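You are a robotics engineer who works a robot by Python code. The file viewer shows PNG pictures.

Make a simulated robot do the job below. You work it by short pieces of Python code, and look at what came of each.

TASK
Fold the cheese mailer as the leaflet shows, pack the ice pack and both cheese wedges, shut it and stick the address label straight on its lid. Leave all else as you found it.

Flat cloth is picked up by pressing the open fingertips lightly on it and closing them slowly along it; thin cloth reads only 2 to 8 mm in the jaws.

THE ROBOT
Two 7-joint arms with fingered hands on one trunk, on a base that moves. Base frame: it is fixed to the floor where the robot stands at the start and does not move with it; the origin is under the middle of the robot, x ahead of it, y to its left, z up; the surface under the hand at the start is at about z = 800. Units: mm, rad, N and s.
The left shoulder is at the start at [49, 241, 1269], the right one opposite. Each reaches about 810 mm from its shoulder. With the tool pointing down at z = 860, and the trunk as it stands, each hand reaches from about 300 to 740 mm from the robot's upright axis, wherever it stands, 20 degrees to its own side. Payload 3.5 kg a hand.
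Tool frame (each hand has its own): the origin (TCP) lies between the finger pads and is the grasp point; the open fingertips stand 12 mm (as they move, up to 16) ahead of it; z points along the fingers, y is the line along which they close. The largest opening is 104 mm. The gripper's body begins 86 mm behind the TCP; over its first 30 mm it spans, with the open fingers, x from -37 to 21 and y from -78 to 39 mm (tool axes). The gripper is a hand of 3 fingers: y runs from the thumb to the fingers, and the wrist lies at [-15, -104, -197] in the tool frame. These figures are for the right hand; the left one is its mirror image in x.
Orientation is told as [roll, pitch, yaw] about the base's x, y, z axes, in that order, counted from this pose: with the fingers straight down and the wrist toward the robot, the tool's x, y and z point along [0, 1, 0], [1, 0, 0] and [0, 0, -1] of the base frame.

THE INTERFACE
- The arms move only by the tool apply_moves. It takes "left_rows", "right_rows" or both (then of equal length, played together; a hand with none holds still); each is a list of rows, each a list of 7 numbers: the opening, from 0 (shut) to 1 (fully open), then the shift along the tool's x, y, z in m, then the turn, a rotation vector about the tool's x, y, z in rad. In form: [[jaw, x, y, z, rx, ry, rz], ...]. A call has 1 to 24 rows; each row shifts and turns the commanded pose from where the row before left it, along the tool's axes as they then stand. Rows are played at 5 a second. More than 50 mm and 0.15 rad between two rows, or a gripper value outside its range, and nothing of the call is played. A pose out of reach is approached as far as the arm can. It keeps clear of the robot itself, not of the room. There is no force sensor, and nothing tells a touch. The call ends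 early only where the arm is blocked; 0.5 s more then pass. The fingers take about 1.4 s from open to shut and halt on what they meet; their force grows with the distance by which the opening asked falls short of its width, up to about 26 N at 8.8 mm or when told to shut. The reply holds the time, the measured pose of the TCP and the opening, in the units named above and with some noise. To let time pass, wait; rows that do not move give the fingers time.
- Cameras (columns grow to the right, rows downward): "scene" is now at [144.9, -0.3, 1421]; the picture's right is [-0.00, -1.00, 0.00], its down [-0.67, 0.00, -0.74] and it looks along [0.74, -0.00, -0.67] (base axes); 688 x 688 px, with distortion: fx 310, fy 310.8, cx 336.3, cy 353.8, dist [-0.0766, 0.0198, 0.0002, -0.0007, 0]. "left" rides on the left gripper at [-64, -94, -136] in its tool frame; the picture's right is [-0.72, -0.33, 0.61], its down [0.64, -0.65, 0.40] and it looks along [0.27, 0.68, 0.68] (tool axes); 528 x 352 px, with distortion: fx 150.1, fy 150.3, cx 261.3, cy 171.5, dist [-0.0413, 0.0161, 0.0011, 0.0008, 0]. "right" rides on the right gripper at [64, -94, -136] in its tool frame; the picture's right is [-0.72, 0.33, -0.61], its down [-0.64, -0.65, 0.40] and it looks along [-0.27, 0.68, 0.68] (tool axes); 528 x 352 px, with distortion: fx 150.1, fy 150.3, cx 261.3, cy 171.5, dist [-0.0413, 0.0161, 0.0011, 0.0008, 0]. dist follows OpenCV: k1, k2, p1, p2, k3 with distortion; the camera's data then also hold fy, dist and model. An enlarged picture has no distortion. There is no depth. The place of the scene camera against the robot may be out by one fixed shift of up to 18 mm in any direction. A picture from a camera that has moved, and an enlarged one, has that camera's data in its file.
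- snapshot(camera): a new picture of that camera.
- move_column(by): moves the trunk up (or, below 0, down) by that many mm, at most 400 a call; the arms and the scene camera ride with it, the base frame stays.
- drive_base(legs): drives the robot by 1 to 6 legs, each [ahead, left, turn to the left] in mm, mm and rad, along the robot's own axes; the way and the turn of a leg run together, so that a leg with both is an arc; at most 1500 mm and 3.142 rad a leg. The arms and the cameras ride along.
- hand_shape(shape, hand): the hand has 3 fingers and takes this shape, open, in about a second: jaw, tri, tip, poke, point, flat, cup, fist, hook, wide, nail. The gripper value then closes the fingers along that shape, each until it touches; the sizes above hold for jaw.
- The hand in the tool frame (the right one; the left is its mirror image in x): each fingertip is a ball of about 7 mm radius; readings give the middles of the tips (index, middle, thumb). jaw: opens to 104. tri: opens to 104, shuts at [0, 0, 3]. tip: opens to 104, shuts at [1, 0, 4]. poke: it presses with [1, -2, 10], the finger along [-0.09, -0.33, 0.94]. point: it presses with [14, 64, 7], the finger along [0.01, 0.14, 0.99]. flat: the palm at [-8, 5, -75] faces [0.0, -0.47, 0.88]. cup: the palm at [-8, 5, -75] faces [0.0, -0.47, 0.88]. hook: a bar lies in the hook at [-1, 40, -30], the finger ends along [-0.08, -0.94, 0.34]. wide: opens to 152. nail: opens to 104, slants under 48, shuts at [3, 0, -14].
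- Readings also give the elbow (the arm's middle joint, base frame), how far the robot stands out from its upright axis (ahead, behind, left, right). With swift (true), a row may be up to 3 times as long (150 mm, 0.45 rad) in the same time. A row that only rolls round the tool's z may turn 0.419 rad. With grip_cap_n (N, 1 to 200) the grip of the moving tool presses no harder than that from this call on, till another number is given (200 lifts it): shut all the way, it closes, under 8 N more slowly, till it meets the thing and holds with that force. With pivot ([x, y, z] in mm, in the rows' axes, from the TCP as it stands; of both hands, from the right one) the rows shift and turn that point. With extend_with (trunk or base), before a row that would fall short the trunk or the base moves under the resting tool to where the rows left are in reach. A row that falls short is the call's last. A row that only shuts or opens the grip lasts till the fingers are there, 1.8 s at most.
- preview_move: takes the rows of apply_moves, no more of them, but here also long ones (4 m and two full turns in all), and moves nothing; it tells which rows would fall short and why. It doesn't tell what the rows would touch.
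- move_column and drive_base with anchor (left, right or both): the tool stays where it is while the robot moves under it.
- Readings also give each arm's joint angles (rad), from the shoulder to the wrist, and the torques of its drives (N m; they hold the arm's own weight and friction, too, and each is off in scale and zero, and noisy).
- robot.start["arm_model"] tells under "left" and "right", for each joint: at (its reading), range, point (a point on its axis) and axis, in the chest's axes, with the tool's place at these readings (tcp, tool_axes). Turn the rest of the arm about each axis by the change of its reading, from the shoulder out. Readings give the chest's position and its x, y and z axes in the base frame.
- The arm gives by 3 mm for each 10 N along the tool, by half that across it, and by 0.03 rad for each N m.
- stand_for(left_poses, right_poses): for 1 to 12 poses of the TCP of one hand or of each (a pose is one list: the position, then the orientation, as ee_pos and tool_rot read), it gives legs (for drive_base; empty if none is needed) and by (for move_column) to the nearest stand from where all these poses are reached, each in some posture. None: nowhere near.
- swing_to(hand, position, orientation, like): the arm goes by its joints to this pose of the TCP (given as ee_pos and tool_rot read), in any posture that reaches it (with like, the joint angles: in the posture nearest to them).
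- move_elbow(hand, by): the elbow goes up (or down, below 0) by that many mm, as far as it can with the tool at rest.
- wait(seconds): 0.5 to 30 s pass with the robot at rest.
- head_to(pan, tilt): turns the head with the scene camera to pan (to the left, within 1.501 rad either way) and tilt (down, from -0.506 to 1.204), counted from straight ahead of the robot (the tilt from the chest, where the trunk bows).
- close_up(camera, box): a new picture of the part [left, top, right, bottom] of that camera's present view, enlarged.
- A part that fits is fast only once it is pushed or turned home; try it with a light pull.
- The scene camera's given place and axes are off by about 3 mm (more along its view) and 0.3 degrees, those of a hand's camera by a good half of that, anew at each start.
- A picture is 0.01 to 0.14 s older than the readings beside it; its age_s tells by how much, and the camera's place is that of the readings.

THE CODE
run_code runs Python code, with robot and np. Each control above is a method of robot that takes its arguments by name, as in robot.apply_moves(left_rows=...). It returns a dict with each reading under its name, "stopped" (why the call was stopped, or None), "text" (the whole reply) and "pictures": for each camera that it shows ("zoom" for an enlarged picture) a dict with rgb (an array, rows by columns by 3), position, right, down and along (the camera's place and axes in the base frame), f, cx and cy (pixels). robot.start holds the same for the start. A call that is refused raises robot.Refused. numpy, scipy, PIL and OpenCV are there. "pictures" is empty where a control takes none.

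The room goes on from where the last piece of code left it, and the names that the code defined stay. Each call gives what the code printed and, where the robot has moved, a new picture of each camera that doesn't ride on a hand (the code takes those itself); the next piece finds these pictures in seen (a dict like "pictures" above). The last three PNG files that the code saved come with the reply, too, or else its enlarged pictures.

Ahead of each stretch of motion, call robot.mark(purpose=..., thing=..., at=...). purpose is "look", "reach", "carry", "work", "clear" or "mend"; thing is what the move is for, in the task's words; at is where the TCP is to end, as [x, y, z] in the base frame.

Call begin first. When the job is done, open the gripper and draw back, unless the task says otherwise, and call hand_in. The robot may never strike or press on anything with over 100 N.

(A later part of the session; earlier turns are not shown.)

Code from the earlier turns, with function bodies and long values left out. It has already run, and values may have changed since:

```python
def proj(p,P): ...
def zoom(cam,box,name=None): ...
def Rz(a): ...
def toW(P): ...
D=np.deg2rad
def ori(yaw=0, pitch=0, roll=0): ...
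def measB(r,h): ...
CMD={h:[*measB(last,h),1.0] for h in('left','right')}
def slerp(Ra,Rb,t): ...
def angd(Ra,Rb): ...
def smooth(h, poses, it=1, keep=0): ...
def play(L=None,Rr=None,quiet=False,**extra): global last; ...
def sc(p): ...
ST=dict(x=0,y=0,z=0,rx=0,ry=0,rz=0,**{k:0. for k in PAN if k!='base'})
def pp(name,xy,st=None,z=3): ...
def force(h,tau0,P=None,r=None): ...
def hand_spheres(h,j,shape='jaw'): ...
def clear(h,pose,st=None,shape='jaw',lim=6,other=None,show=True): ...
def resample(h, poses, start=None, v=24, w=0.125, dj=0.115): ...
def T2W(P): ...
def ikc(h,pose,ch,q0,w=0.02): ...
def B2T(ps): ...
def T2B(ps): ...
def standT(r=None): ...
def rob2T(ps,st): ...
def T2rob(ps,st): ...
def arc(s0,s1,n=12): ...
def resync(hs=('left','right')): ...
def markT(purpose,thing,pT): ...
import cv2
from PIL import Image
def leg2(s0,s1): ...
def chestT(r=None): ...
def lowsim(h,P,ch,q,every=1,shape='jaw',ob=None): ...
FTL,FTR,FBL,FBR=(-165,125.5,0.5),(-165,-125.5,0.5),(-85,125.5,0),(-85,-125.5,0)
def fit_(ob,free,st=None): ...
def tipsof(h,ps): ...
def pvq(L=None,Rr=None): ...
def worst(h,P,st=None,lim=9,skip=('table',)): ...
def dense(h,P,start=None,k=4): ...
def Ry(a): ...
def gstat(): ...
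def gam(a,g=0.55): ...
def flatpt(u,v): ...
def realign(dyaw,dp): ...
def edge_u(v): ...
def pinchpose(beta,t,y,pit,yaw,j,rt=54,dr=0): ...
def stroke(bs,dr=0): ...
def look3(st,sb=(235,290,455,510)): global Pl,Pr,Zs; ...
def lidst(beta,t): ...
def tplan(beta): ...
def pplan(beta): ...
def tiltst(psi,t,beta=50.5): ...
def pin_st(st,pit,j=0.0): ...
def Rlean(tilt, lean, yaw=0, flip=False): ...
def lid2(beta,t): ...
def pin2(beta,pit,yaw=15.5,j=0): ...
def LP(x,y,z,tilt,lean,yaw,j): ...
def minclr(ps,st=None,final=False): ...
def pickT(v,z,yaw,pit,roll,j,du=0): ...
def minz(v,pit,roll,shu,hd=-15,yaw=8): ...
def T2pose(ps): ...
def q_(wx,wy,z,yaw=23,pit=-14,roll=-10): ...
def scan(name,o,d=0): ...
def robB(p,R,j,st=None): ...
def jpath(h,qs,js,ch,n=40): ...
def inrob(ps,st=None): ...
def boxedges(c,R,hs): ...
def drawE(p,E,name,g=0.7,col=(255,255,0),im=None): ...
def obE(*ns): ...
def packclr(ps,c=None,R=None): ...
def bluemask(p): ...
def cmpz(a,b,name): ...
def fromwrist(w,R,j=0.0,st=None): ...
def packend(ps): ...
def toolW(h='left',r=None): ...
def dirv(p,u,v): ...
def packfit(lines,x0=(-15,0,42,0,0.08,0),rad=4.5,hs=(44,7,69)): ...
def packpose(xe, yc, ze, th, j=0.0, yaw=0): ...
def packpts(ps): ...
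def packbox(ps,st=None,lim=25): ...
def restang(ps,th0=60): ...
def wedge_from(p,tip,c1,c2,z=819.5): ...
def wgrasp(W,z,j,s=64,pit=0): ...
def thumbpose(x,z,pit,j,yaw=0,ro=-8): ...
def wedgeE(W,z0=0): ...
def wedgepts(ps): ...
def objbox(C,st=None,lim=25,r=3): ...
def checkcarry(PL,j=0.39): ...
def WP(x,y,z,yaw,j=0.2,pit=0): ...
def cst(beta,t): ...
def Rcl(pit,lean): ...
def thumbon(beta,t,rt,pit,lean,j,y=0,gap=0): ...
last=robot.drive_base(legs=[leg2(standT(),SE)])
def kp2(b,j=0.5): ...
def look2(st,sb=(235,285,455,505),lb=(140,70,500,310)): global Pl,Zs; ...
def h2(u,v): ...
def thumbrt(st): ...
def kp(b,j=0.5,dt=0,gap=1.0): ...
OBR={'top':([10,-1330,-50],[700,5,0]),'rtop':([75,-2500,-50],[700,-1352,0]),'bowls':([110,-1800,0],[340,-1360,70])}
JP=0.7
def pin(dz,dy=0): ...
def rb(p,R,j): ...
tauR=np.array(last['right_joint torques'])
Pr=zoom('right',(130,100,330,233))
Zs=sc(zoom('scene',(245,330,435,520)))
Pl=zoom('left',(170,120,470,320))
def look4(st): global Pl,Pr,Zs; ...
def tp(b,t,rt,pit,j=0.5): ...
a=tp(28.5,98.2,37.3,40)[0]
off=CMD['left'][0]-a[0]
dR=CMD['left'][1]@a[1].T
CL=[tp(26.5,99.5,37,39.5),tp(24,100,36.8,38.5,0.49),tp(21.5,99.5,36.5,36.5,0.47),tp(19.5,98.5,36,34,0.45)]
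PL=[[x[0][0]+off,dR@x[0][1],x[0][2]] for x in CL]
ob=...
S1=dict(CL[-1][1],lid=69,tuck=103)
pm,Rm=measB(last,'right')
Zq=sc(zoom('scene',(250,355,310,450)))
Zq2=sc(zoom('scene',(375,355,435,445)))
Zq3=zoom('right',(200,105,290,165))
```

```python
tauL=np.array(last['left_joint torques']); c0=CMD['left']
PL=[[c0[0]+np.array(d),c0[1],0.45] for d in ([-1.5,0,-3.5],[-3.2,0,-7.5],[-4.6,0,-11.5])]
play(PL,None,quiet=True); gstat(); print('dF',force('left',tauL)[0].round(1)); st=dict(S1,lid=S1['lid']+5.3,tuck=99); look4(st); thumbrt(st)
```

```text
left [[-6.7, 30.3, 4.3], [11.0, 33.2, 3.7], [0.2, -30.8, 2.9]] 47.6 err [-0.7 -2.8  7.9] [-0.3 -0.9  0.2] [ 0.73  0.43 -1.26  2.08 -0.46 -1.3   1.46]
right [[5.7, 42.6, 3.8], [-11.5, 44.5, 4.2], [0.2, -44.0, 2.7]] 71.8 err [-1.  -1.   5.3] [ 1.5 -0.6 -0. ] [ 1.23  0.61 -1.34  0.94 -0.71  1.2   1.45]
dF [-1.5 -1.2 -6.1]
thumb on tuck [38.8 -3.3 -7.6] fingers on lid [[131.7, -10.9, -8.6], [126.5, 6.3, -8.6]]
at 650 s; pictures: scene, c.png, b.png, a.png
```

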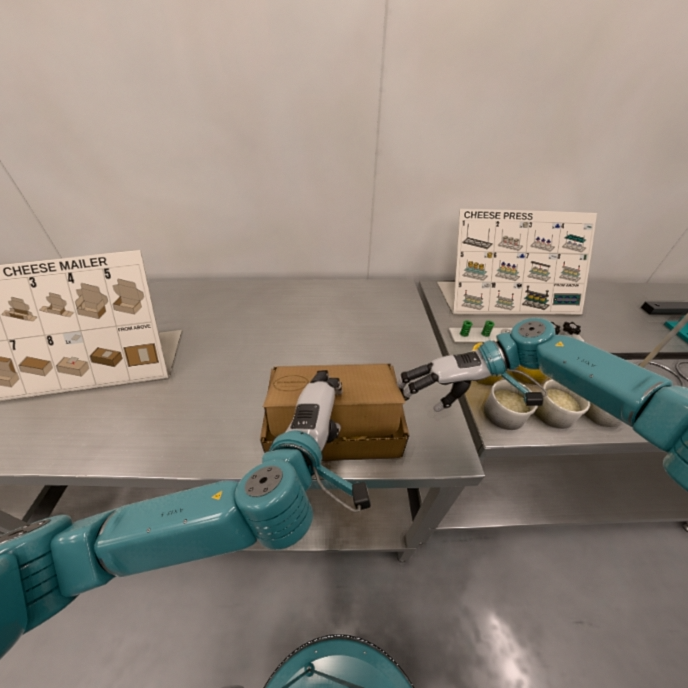

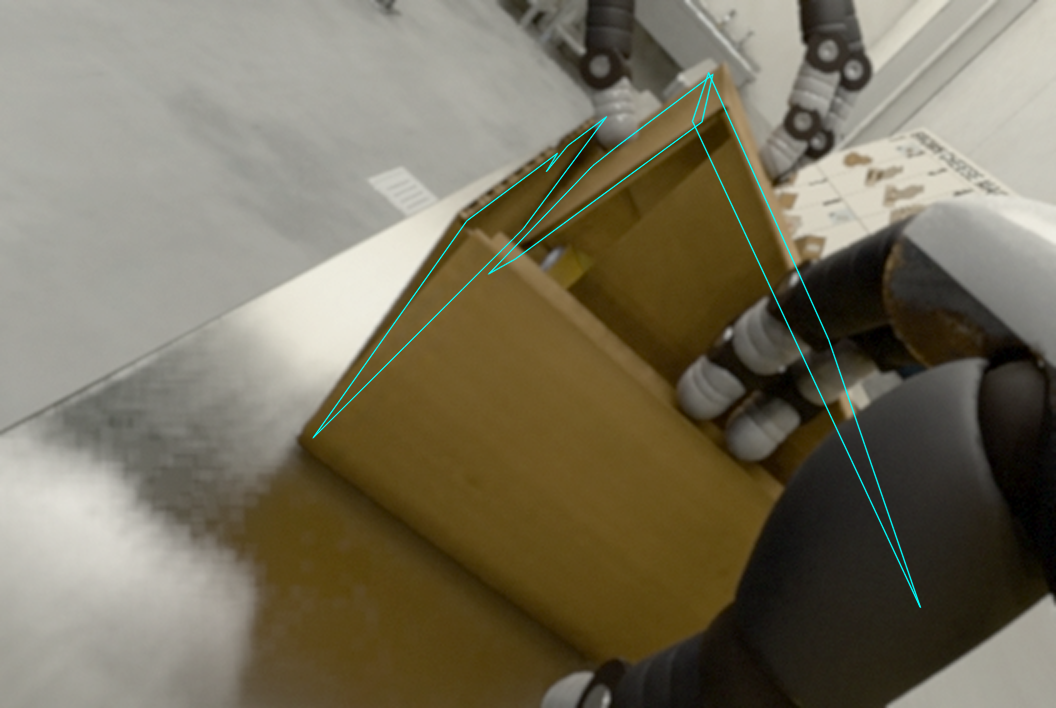

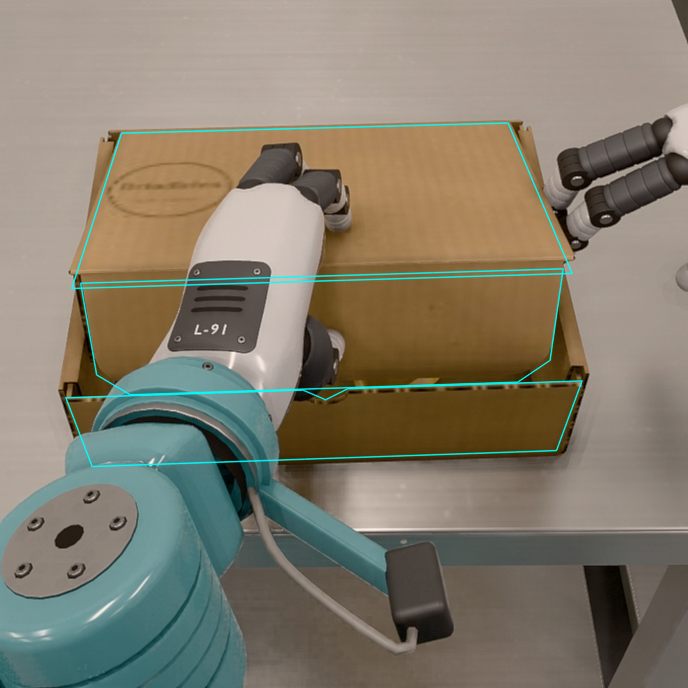

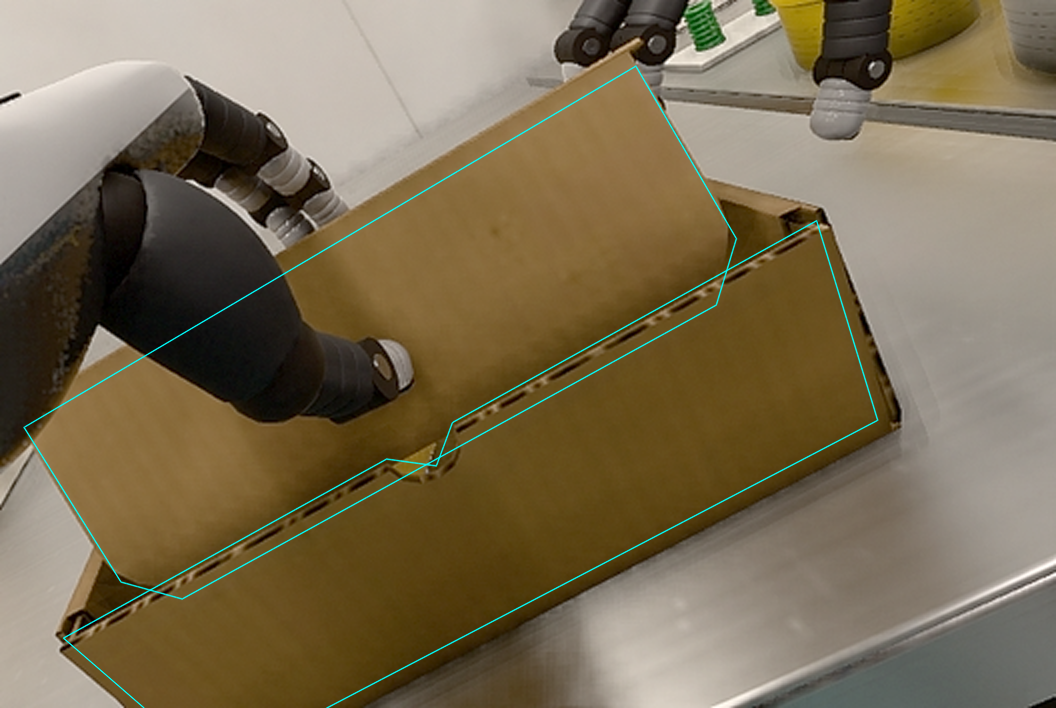

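```python
print('R force',force('right',tauR)[0].round(1))
Zq=sc(zoom('scene',(250,385,305,450))); Image.fromarray(gam(Zq['rgb'],0.55)).save('a.png')
Zq2=zoom('left',(185,255,275,330)); Image.fromarray(cv2.resize(gam(Zq2['rgb'],0.55),None,fx=2,fy=2,interpolation=cv2.INTER_CUBIC)).save('b.png')
Zq3=zoom('right',(215,115,305,205)); Image.fromarray(cv2.resize(gam(Zq3['rgb'],0.5),None,fx=2,fy=2,interpolation=cv2.INTER_CUBIC)).save('c.png')
```

```text
R force [  0.4   5.9 -11.1]
at 650 s; pictures: a.png, b.png, c.png
```

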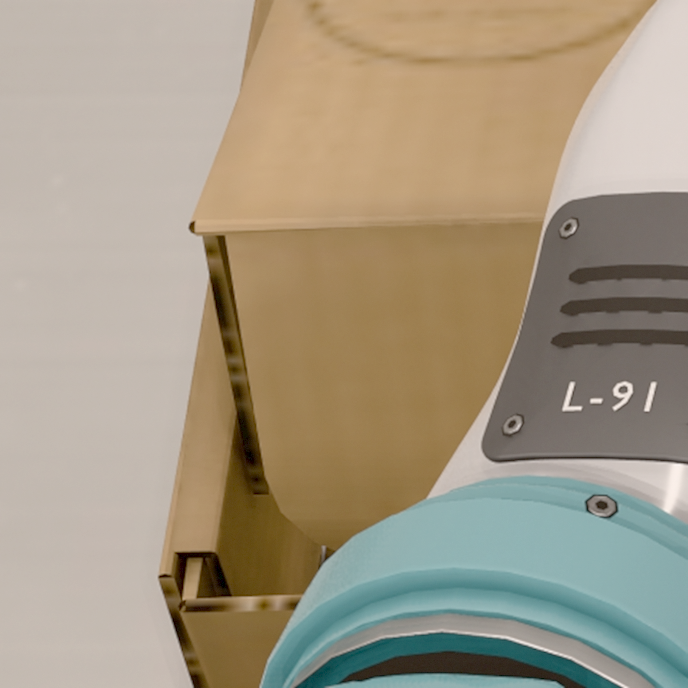

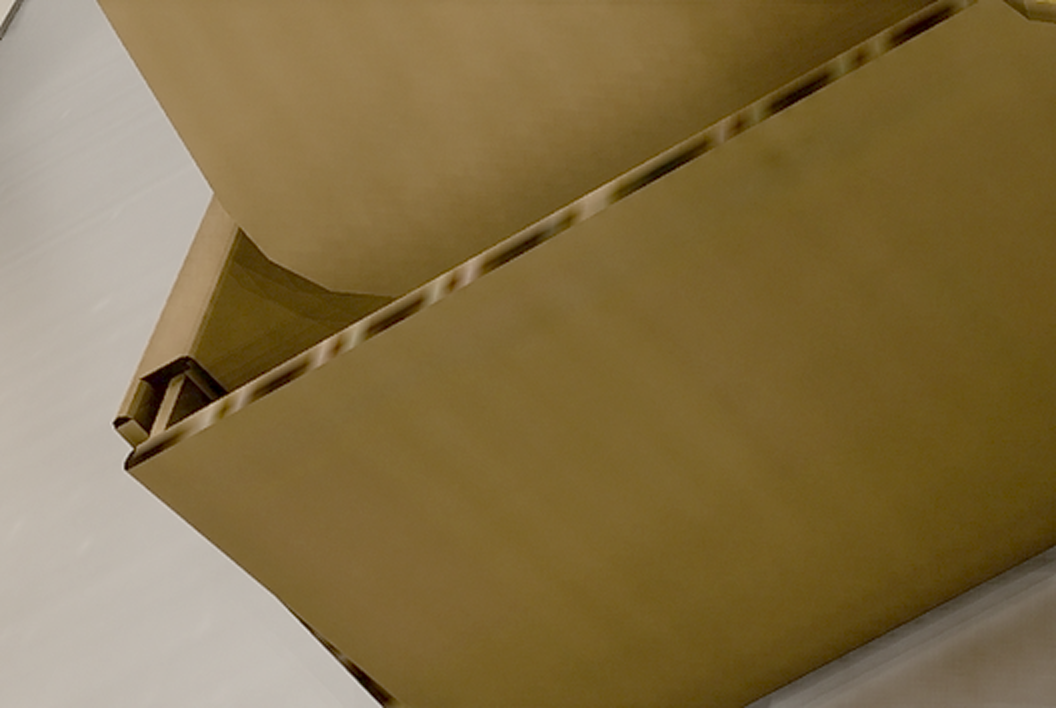

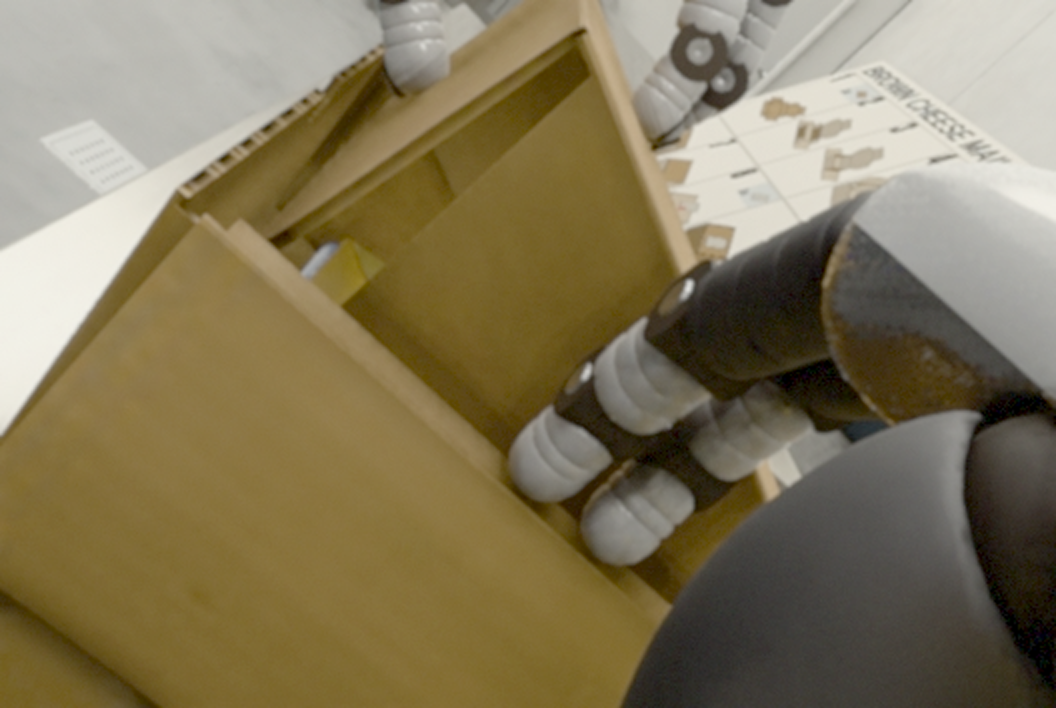

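```python
c0=CMD['right']; P=[[c0[0]+np.array(d,float),c0[1],JP] for d in ([0,-4,5],[-2,-14,13],[-8,-28,24],[-16,-38,34])]
robot.mark(purpose='clear',thing='cheese mailer',at=[float(x) for x in toW(P[-1][0])])
play(None,P,quiet=True); gstat(); print('dF',force('left',tauL)[0].round(1)); look4(st); thumbrt(st)
```

```text
left [[-6.7, 28.4, 3.1], [10.2, 31.6, 4.2], [-0.3, -32.0, 2.4]] 47.7 err [ 0.6 -0.2 -0.3] [-0.1  0.   0.1] [ 0.73  0.44 -1.26  2.08 -0.45 -1.3   1.46]
right [[5.7, 42.6, 3.8], [-11.4, 43.4, 3.9], [0.2, -44.0, 2.7]] 71.3 err [-1.6  0.2 -0.5] [-0.1 -0.1  0.1] [ 1.27  0.75 -1.34  1.08 -0.72  1.23  1.52]
dF [-2.5  0.4  3.9]
thumb on tuck [46.7 -0.9 -6.5] fingers on lid [[129.5, -8.1, -0.1], [122.9, 7.9, 0.5]]
at 651 s; pictures: scene, c.png, b.png, a.png
```

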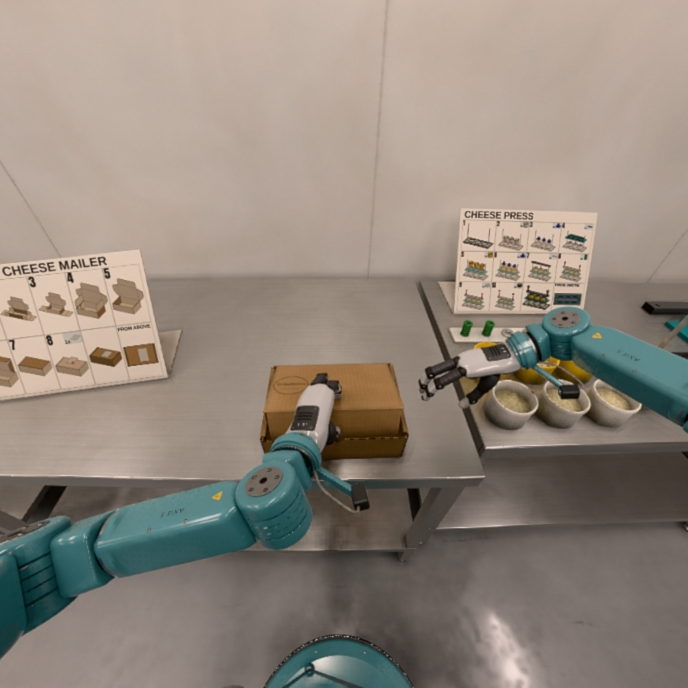

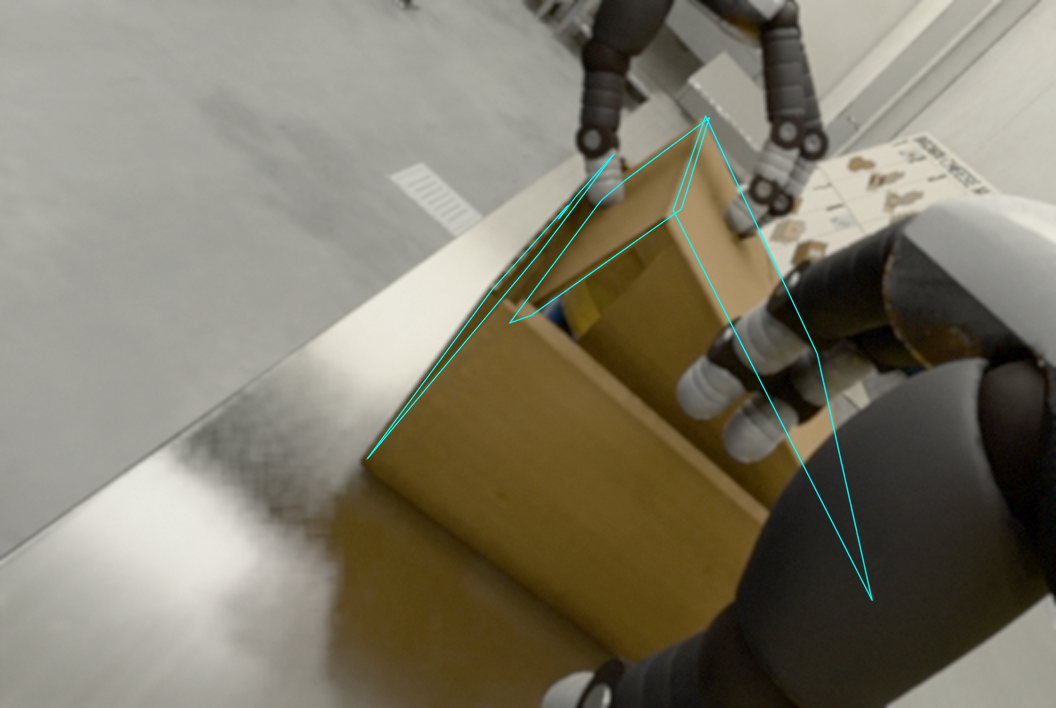

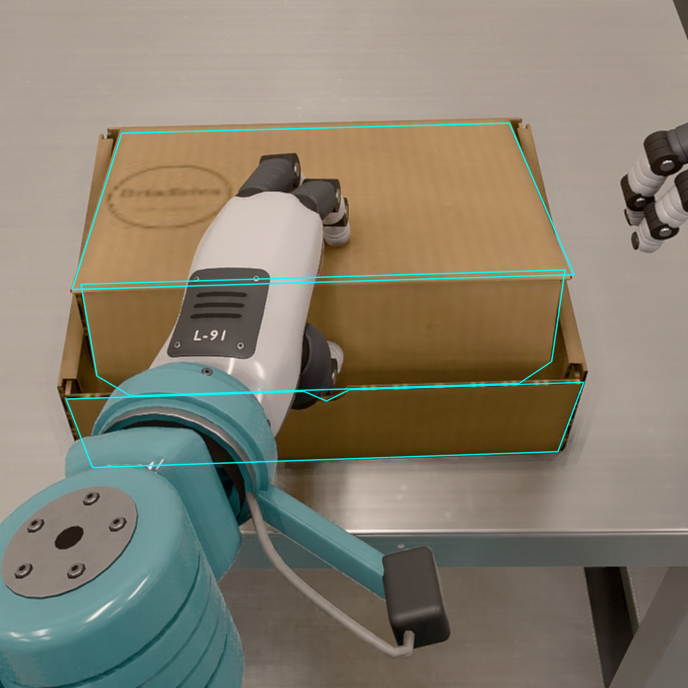

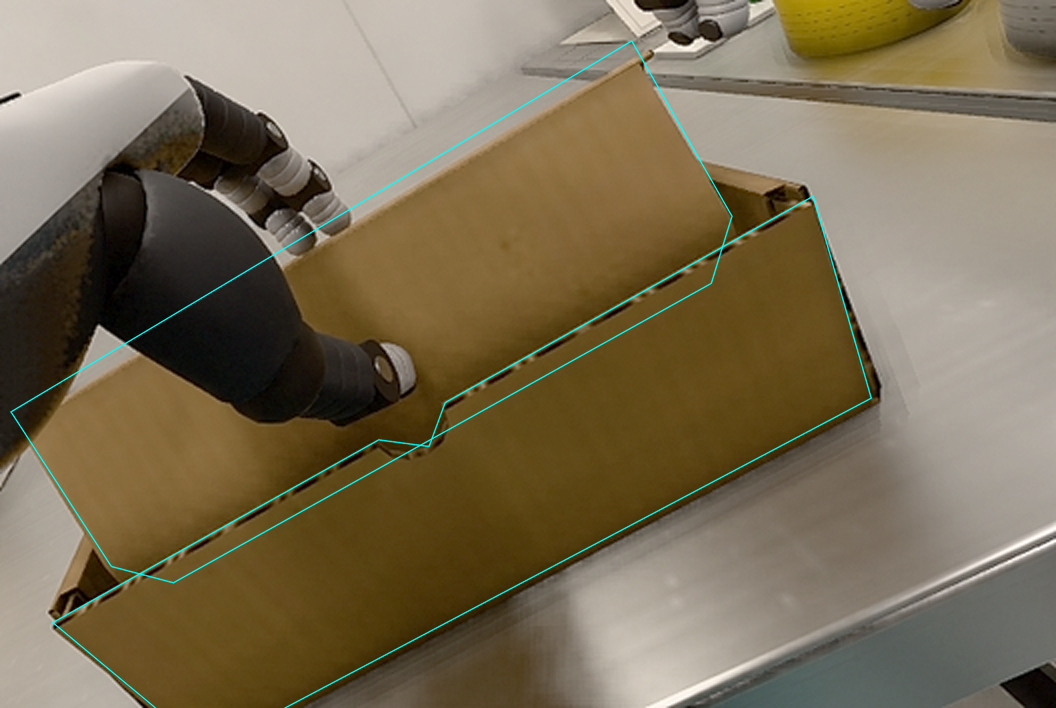

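```python
def fingpose(c,pit,j,lean=15):
    R=Rcl(pit,lean); return [np.array(c,float)-R@np.array([2.5,7+52*j,3.7]),R,j]
c0=CMD['left']; f0=c0[0]+c0[1]@np.array([2.5,7+52*0.45,3.7]); print(np.round(f0,1), np.degrees(angd(c0[1],Rcl(34,15))))
H=pp('lid',[(167,0,1.5)],dict(st,x=1.5)); r_=np.hypot(*(f0-H)[[0,2]]); a0=np.degrees(np.arctan2(f0[2]-H[2],H[0]-f0[0])); print(np.round(H,1),r_,a0)
def farc(da): a=D(a0-da); return [H[0]-r_*np.cos(a),f0[1],H[2]+r_*np.sin(a)]
KK=[(0.5,29,0.53,14),(1.5,24,0.61,12),(4,21,0.66,10),(8,19,0.68,8),(12,18,0.68,7),(15.5,18,0.68,6),(17.5,18,0.68,6),(19,18,0.68,6)]
PL=[fingpose(farc(da),pit,j,ln) for da,pit,j,ln in KK]
print([np.round(tipsof('left',x)[2])[[0,2]].tolist() for x in PL],np.round(farc(19),1))
print(worst('left',dense('left',PL),dict(st,lid=92.6,tuck=90,x=1.5),lim=10),pvq(PL,None))
tauL=np.array(last['left_joint torques'])
robot.mark(purpose='work',thing='mailer lid (press it home)',at=[float(x) for x in toW(PL[-1][0])])
play(PL,None,quiet=True); gstat(); print('dF',force('left',tauL)[0].round(1)); SCL=dict(st,lid=92.6,tuck=89,x=1.5); look4(SCL); thumbrt(SCL)
```

```text
[-29.8   0.1 128.9] 1.1031804943587165
[90.2 -0.8 85.5] 127.61343888375798 19.86792246625793
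[[-92.0, 95.0], [-103.0, 95.0], [-111.0, 92.0], [-116.0, 85.0], [-118.0, 78.0], [-119.0, 70.0], [-119.0, 65.0], [-119.0, 62.0]] [-37.4   0.1  87.5]
{'ttip-front': 8.4, 'ttip-lid': 6.4, 'ttip-tuck': 6.4, 'mtip-lid': -7.0, 'itip-lid': -5.5, 'middle-lid': -1.7, 'index-lid': -0.1} every row is in reach
left [[-5.8, 42.0, 3.8], [11.2, 46.5, 3.2], [-0.1, -42.9, 2.9]] 73.9 err [ 1.3 -2.   0.5] [-0.  -0.3  0.2] [ 0.77  0.3  -1.24  2.   -0.2  -1.57  1.32]
right [[5.7, 42.6, 3.8], [-11.4, 43.4, 3.9], [0.2, -44.0, 2.7]] 71.3 err [-1.9  0.  -0.3] [-0.1 -0.1  0.1] [ 1.27  0.75 -1.34  1.08 -0.72  1.23  1.52]
dF [-1.5 -2.5 -2.1]
thumb on tuck [ 23.8  -4.  -41.7] fingers on lid [[126.9, -9.4, -1.8], [122.4, 7.6, -2.0]]
at 653 s; pictures: scene, c.png, b.png, a.png
```

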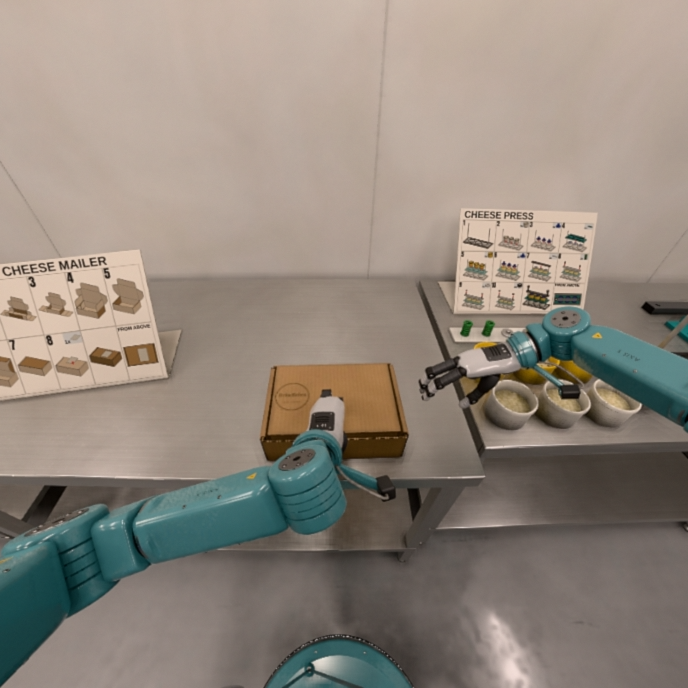

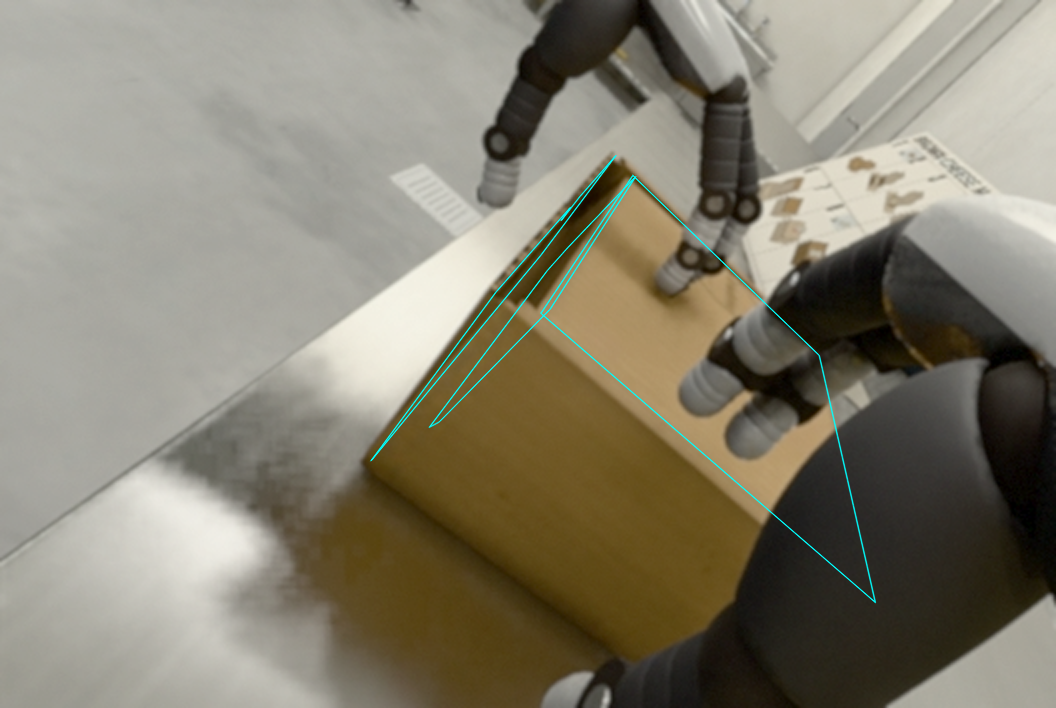

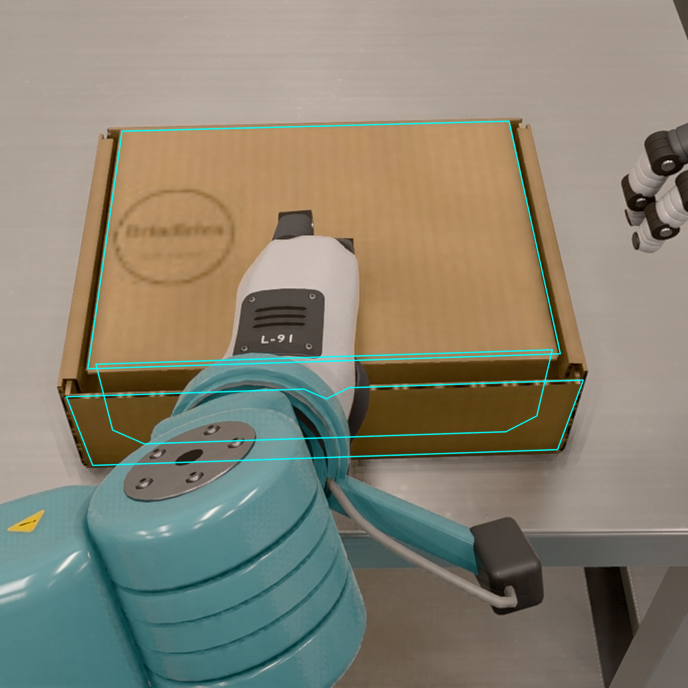

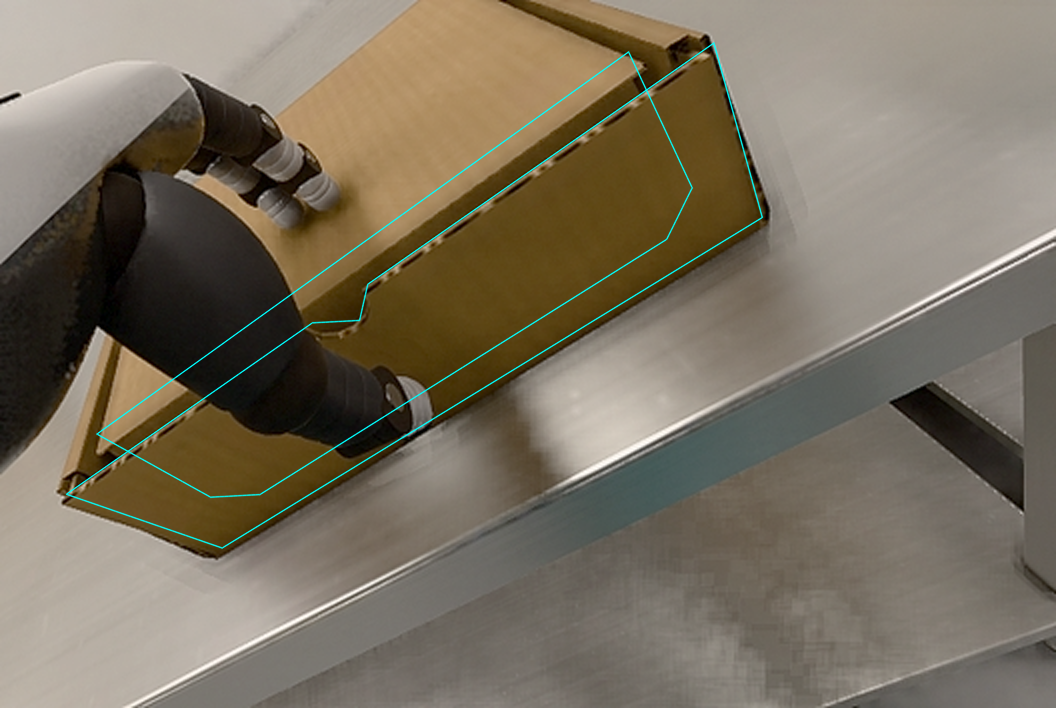

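```python
c0=CMD['left']; PL=[[c0[0]+np.array(d,float),c0[1],0.66] for d in ([0,0,5],[-2,3,14],[-7,10,28],[-14,20,42])]
robot.mark(purpose='clear',thing='mailer lid',at=[float(x) for x in toW(PL[-1][0])])
play(PL,None,quiet=True); look4(SCL)
Image.fromarray(cv2.resize(gam(Pr['rgb'],0.7),None,fx=2,fy=2,interpolation=cv2.INTER_CUBIC)).save('c.png')
Pl=zoom('left',(190,130,430,290)); Image.fromarray(cv2.resize(gam(Pl['rgb'],0.7),None,fx=2,fy=2,interpolation=cv2.INTER_CUBIC)).save('a.png')
```

```text
at 655 s; pictures: scene, b.png, c.png, a.png
```

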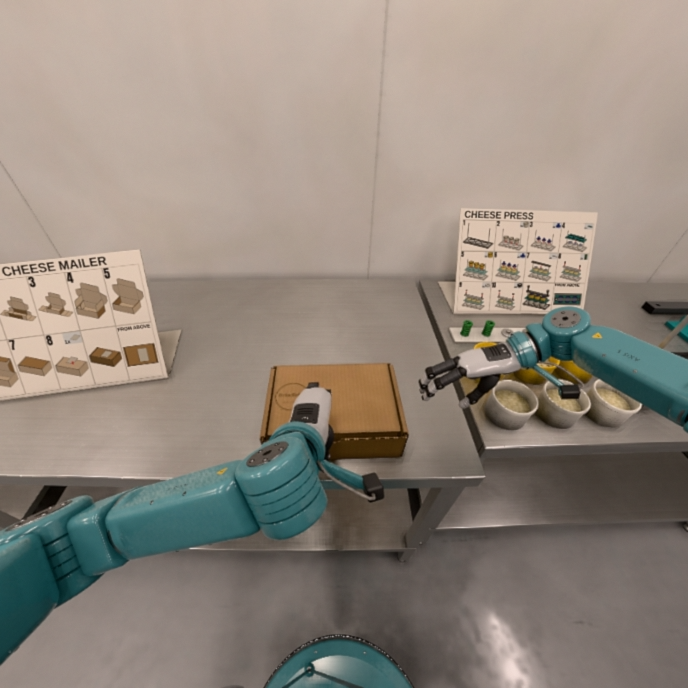

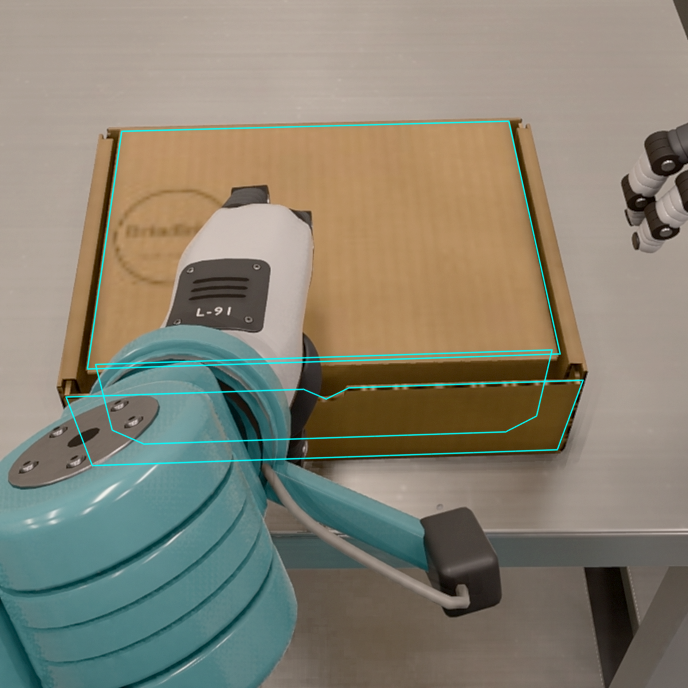

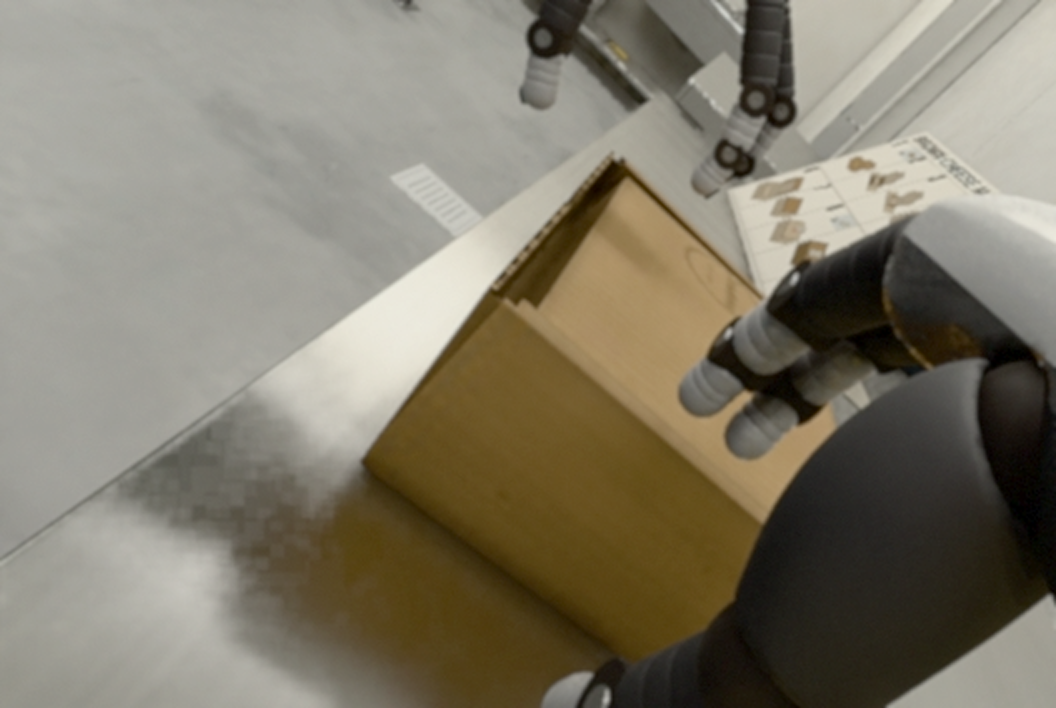

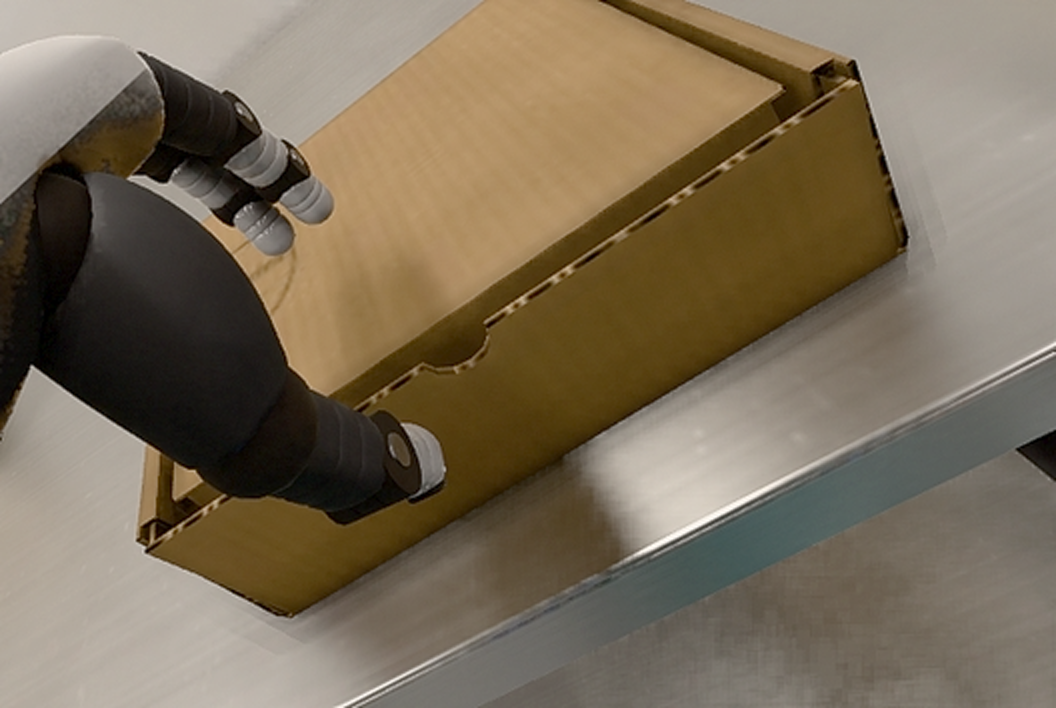

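```python
ch=chestT(); qL=np.array(last['left_joint angles']); qR=np.array(last['right_joint angles'])
SL=(-275,-185,-35.)
def labpose(d,z,pit,j,yaw=-25,base=(544,-110)):
    R=ori(yaw,pit,0); c=np.array([base[0],base[1],z])+Rz(D(yaw))@np.array([d,0,0.]); return [c-R@np.array([0,0,3.3]),R,j]
for st_ in (SL,(-268,-150,-42.),(-275,-220,-28.)):
    seq=[]
    for ps in (labpose(-200,110,58,0.4),labpose(-60,76,60,0.4),labpose(12,72,60,0.4),labpose(12,110,62,0)):
        r=T2rob(ps,st_); seq.append(robB(r[0]+[0,0,800],r[1],0.4))
    print(st_,inrob(seq[2]),pvq([robB((330,330,930),ori(10,55,0),0.4)]+seq,None)[:150])
LT=robB((335,335,935),ori(10,56,0),0.4); RTv=robB((345,-250,950),ori(50,42,0),0.3)
c0=CMD['left']; PL=smooth('left',resample('left',[[np.array([-130,130,150.]),slerp(c0[1],LT[1],0.45),0.55],LT],v=38),2)
c1=CMD['right']; P=smooth('right',resample('right',[[np.array([-90,-235,150.]),slerp(c1[1],RTv[1],0.45),0.55],RTv],v=26),2)
print(len(PL),len(P),pvq(PL,P),worst('left',dense('left',PL),SCL,lim=20),worst('right',dense('right',P),SCL,lim=20))
_=lowsim('left',[B2T(x) for x in PL],ch,qL,every=4,ob=OBR); _=lowsim('right',[B2T(x) for x in P],ch,qR,every=3,ob=OBR)
```

```text
(-275, -185, -35.0) [637. 533. 874.] left hand would fall short: row 1, 2 (row 1: joint 4 at its end (1 is at the shoulder); short by 185.0 mm and 0.384 rad; another posture of the arm re
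(-268, -150, -42.0) [585. 576. 874.] left hand would fall short: row 1, 2 (row 1: joint 4 at its end (1 is at the shoulder); short by 185.0 mm and 0.384 rad; another posture of the arm re
(-275, -220, -28.0) [681. 482. 874.] left hand would fall short: row 1, 2 (row 1: joint 4 at its end (1 is at the shoulder); short by 185.0 mm and 0.384 rad; another posture of the arm re
9 9 left hand would fall short: row 4, 5, 6, 7, 8, 9 (row 4: joint 4 at its end (1 is at the shoulder); short by 26.0 mm and 0.052 rad; another posture of the arm reaches the last pose; with extend_with the robot looks for a place from which the rows are in reach) {} {}
0 [ 0.76  0.45 -1.23  2.31 -0.25 -1.72  1.29] 0.0 el [-172. -714.  977.] {}
4 [ 0.75  0.92 -1.66  2.49 -0.87 -1.73  1.64] 19.8 el [-229. -599. 1031.] {}
8 [ 0.73  1.39 -2.01  2.44 -1.34 -1.73  2.11] 0.0 el [-311. -529. 1127.] {}
0 [ 1.22  0.9  -1.31  1.31 -0.68  1.08  1.58] 0.0 el [ -159. -1522.  1110.] {'bowls': ('ttip', 60)}
3 [ 1.03  1.28 -1.24  1.79 -0.49  0.69  1.55] 0.0 el [ -253. -1583.  1136.] {}
6 [ 0.78  1.58 -1.27  2.12  0.22  0.44  0.84] 0.1 el [ -326. -1604.  1186.] {}
8 [ 0.82  1.73 -1.53  2.28  0.78  0.52  0.2 ] 0.0 el [ -360. -1604.  1216.] {}
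at 655 s; pictures: scene
```

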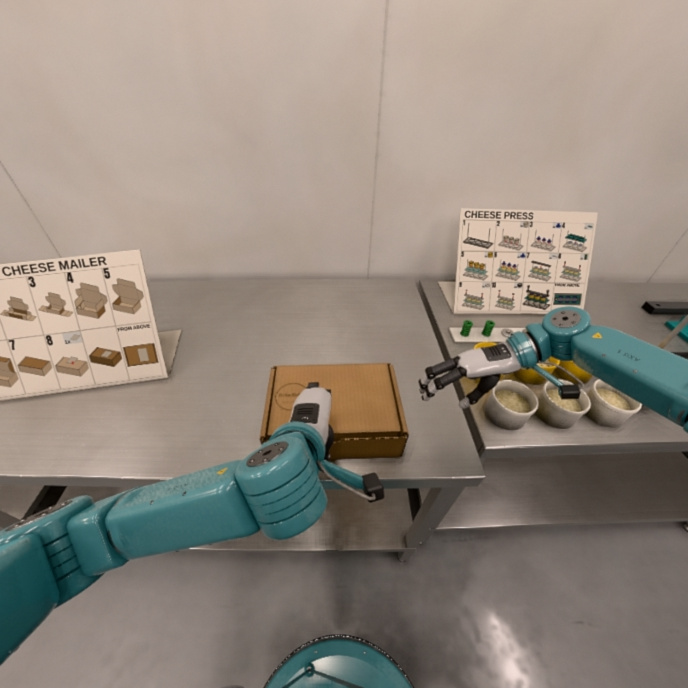

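```python
LT=robB((380,345,935),ori(6,58,0),0.4)
qLT,e=ikc('left',B2T(LT),ch,[-0.4,0.45,-0.05,2.2,0.2,0.1,0.1]); print(np.round(qLT,2),e)
JL=jpath('left',[qL,[0.3,0.5,-0.75,2.3,-0.1,-0.8,0.8],qLT],[0.66,0.5,0.4],ch); JL[-1]=LT
print([inrob(x).tolist() for x in JL[3::6]])
PL=resample('left',JL,v=42,w=0.135)
RTv=robB((420,-225,985),ori(68,42,0),0.45); P=resample('right',[RTv],v=18)
print(len(PL),len(P),pvq(PL,P),worst('left',dense('left',PL),SCL,lim=25),worst('right',dense('right',P),SCL,lim=25))
_=lowsim('left',[B2T(x) for x in PL],ch,qL,every=3,ob=OBR); _=lowsim('right',[B2T(x) for x in P],ch,qR,every=9,ob=OBR)
for st_ in (SL,(-268,-150,-42.),(-275,-220,-28.)):
    seq=[]
    for ps in (labpose(-200,110,58,0.4),labpose(-60,76,60,0.4),labpose(12,72,60,0.4),labpose(12,110,62,0)):
        r=T2rob(ps,st_); seq.append(robB(r[0]+[0,0,800],r[1],0.4))
    print(st_,pvq(PL+seq,None)[:150])
```

```text
[-0.64  0.15  0.31  2.34  0.22  0.05  0.1 ] 0.0
[[457.0, 22.0, 918.0], [453.0, 17.0, 930.0], [450.0, 26.0, 951.0], [451.0, 58.0, 972.0], [452.0, 120.0, 980.0], [438.0, 217.0, 967.0], [380.0, 345.0, 935.0]]
14 8 every row is in reach {} {}
0 [ 0.78  0.42 -1.2   2.21 -0.12 -1.53  1.26] 0.0 el [-164. -722.  979.] {}
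3 [ 0.73  0.65 -1.21  2.28 -0.21 -1.03  1.29] 0.0 el [-193. -660.  995.] {}
6 [ 0.42  0.89 -0.99  2.33 -0.79 -0.67  1.64] 0.0 el [-271. -603. 1004.] {}
9 [ 0.12  1.11 -0.85  2.34 -1.25 -0.89  2.03] 0.0 el [-328. -560. 1047.] {}
12 [-0.11  1.33 -0.85  2.34 -1.34 -1.26  2.16] 0.0 el [-349. -533. 1105.] {}
13 [-0.17  1.4  -0.88  2.34 -1.34 -1.39  2.18] 0.0 el [-351. -528. 1124.] {}
0 [ 1.23  0.85 -1.31  1.24 -0.68  1.14  1.56] 0.0 el [ -149. -1512.  1108.] {'bowls': ('thumb', 61)}
7 [ 0.86  1.45 -1.15  1.96 -0.12  0.64  1.26] 0.0 el [ -296. -1598.  1161.] {}
(-275, -185, -35.0) every row is in reach
(-268, -150, -42.0) every row is in reach
(-275, -220, -28.0) left hand would fall short: row 17, 18 (row 17: joint 7 at its end (1 is at the shoulder); short by 31.0 mm and 0.0 rad; another posture of the arm re
at 655 s; pictures: scene
```

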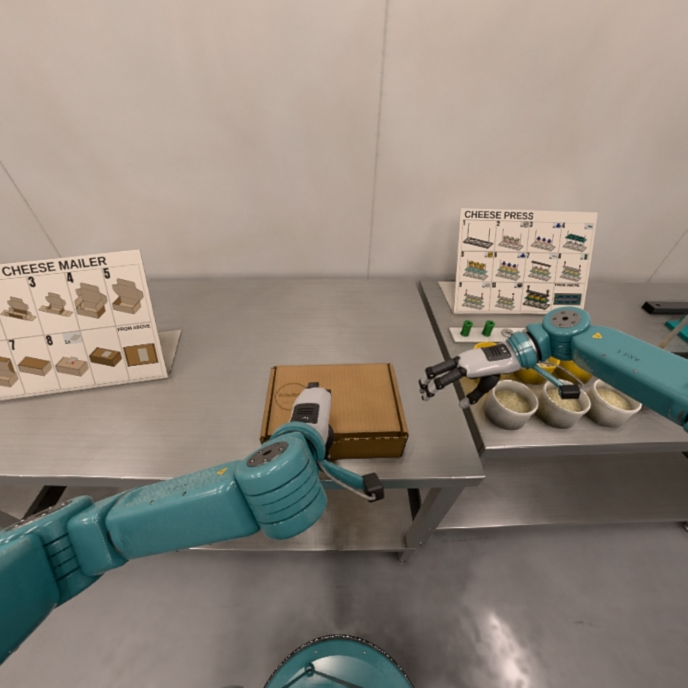

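```python
LFq=np.array([(330,-205,265),(407,-614,267),(257,-641,0),(180,-232,0)],float)
LFP=np.array([(1-a)*((1-b)*LFq[0]+b*LFq[1])+a*((1-b)*LFq[3]+b*LFq[2]) for a in np.linspace(0,1,25) for b in np.linspace(0,1,35)])
LFP=np.vstack([LFP,[LFq[3]+np.array([0.983,0.184,0])*s+(LFq[2]-LFq[3])*b for s in np.linspace(0,200,14) for b in np.linspace(0,1,20)]])
def leafclr(h,ps):
    S_,N_=hand_spheres(h,ps[2]); C=ps[0]+S_[:,:3]@ps[1].T; d=np.linalg.norm(C[:,None]-LFP[None],axis=2).min(1)-S_[:,3]; k=d.argmin(); return int(d[k]),str(N_[k])
SL=(-270,-165,-39.); s0=standT()
LT=robB((345,400,940),ori(10,58,0),0.4)
qLT,e=ikc('left',B2T(LT),ch,[-0.4,0.6,-0.05,2.2,0.2,0.1,0.1]); print(np.round(qLT,2),e)
JL=jpath('left',[qL,[0.25,0.55,-0.7,2.3,-0.1,-0.8,0.8],qLT],[0.66,0.5,0.4],ch); JL[-1]=LT; PL=resample('left',JL,v=42,w=0.135)
Lr=T2rob(B2T(LT),s0); Rr_=T2rob(B2T(RTv),s0)
print([(leafclr('left',rob2T(Lr,st_))[0],leafclr('right',rob2T(Rr_,st_))[0]) for st_ in arc(s0,SL)]); print(np.round(rob2T(Lr,SL)[0]))
print([clear('right',T2B(rob2T(Rr_,st_)),SCL,lim=40,show=False) for st_ in list(arc(s0,SL))[:5]])
seq=[]
for ps in (labpose(-200,110,58,0.4),labpose(-60,76,60,0.4),labpose(12,72,60,0.4),labpose(12,110,62,0)):
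    r=T2rob(ps,SL); seq.append(robB(r[0]+[0,0,800],r[1],0.4)); print(leafclr('left',ps))
print(len(PL),pvq(PL+seq,P)[:150],worst('left',dense('left',PL),SCL,lim=25))
```

```text
[-0.76  0.18  0.46  2.32  0.31  0.14  0.16] 0.0
[(339, 692), (320, 655), (299, 618), (276, 582), (250, 548), (222, 515), (192, 483), (160, 455), (125, 429), (99, 407), (86, 389), (95, 373), (123, 355)]
[250. -71. 140.]
[{}, {}, {}, {}, {}]
(187, 'index')
(130, 'cam')
(92, 'cam')
(111, 'cam')
14 every row is in reach {}
at 655 s; pictures: scene
```

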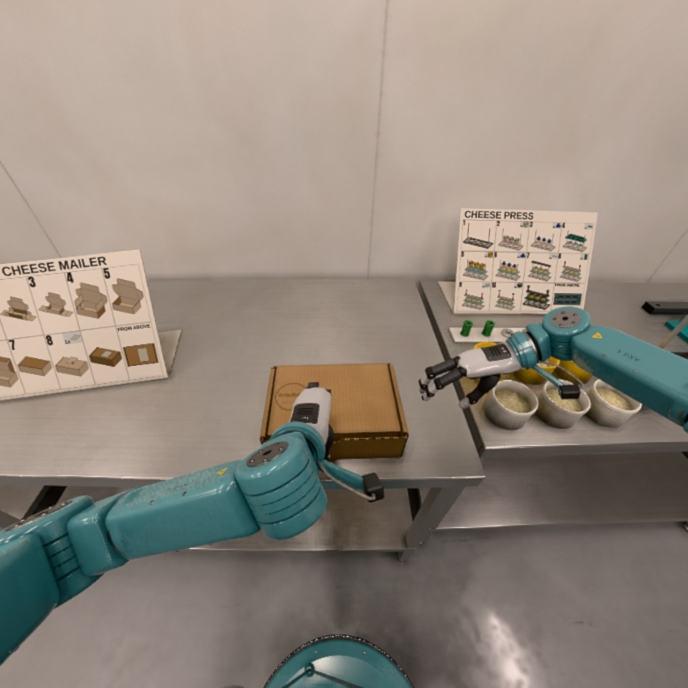

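```python
robot.mark(purpose='clear',thing='cheese mailer',at=[float(x) for x in toW(PL[-1][0])])
play(PL,P)
Zbox=sc(zoom('scene',(250,330,425,490))); Image.fromarray(gam(Zbox['rgb'],0.75)).save('b.png')
markT('reach','address label',labpose(12,72,60,0.4)[0])
last=robot.drive_base(legs=[leg2(standT(),SL)]); print(last['stopped'],np.round(standT(),1)); resync(); print(np.round(B2T(CMD['left'])[0]))
LAB=np.array([(667,-124,72),(635,-194,72),(528,-145,72),(560,-75,72)],float)
def quadE(Q): return [(Q[i],Q[(i+1)%4]) for i in range(4)]
Pl=robot.snapshot(camera='left')['pictures']['left']; uv=proj(Pl,np.array([T2W(x) for x in LAB])); print(np.round(uv))
c=uv.mean(0); Za=zoom('left',(int(c[0]-48),int(c[1]-32),int(c[0]+48),int(c[1]+32))); drawE(Za,quadE(LAB),'a.png',g=0.9,col=(255,0,0))
```

```text
left tcp [-190.06  391.39  140.  ] err [1.26 0.64 0.  ] rot err deg [-0.12  0.17 -0.41] gap 42.1 q [-0.32  1.58 -0.9   2.32 -1.35 -1.59  2.38]
right tcp [-140.68 -237.06  184.1 ] err [-0.71 -0.43 -0.9 ] rot err deg [-0.17  0.45 -0.03] gap 47.4 q [ 0.82  1.44 -1.1   1.96 -0.14  0.64  1.28]
None [-280.4 -166.5  -37.8]
[237. -61. 139.]
[[283. 217.]
 [299. 205.]
 [296. 212.]
 [277. 227.]]
at 663 s; pictures: scene, b.png, a.png
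```

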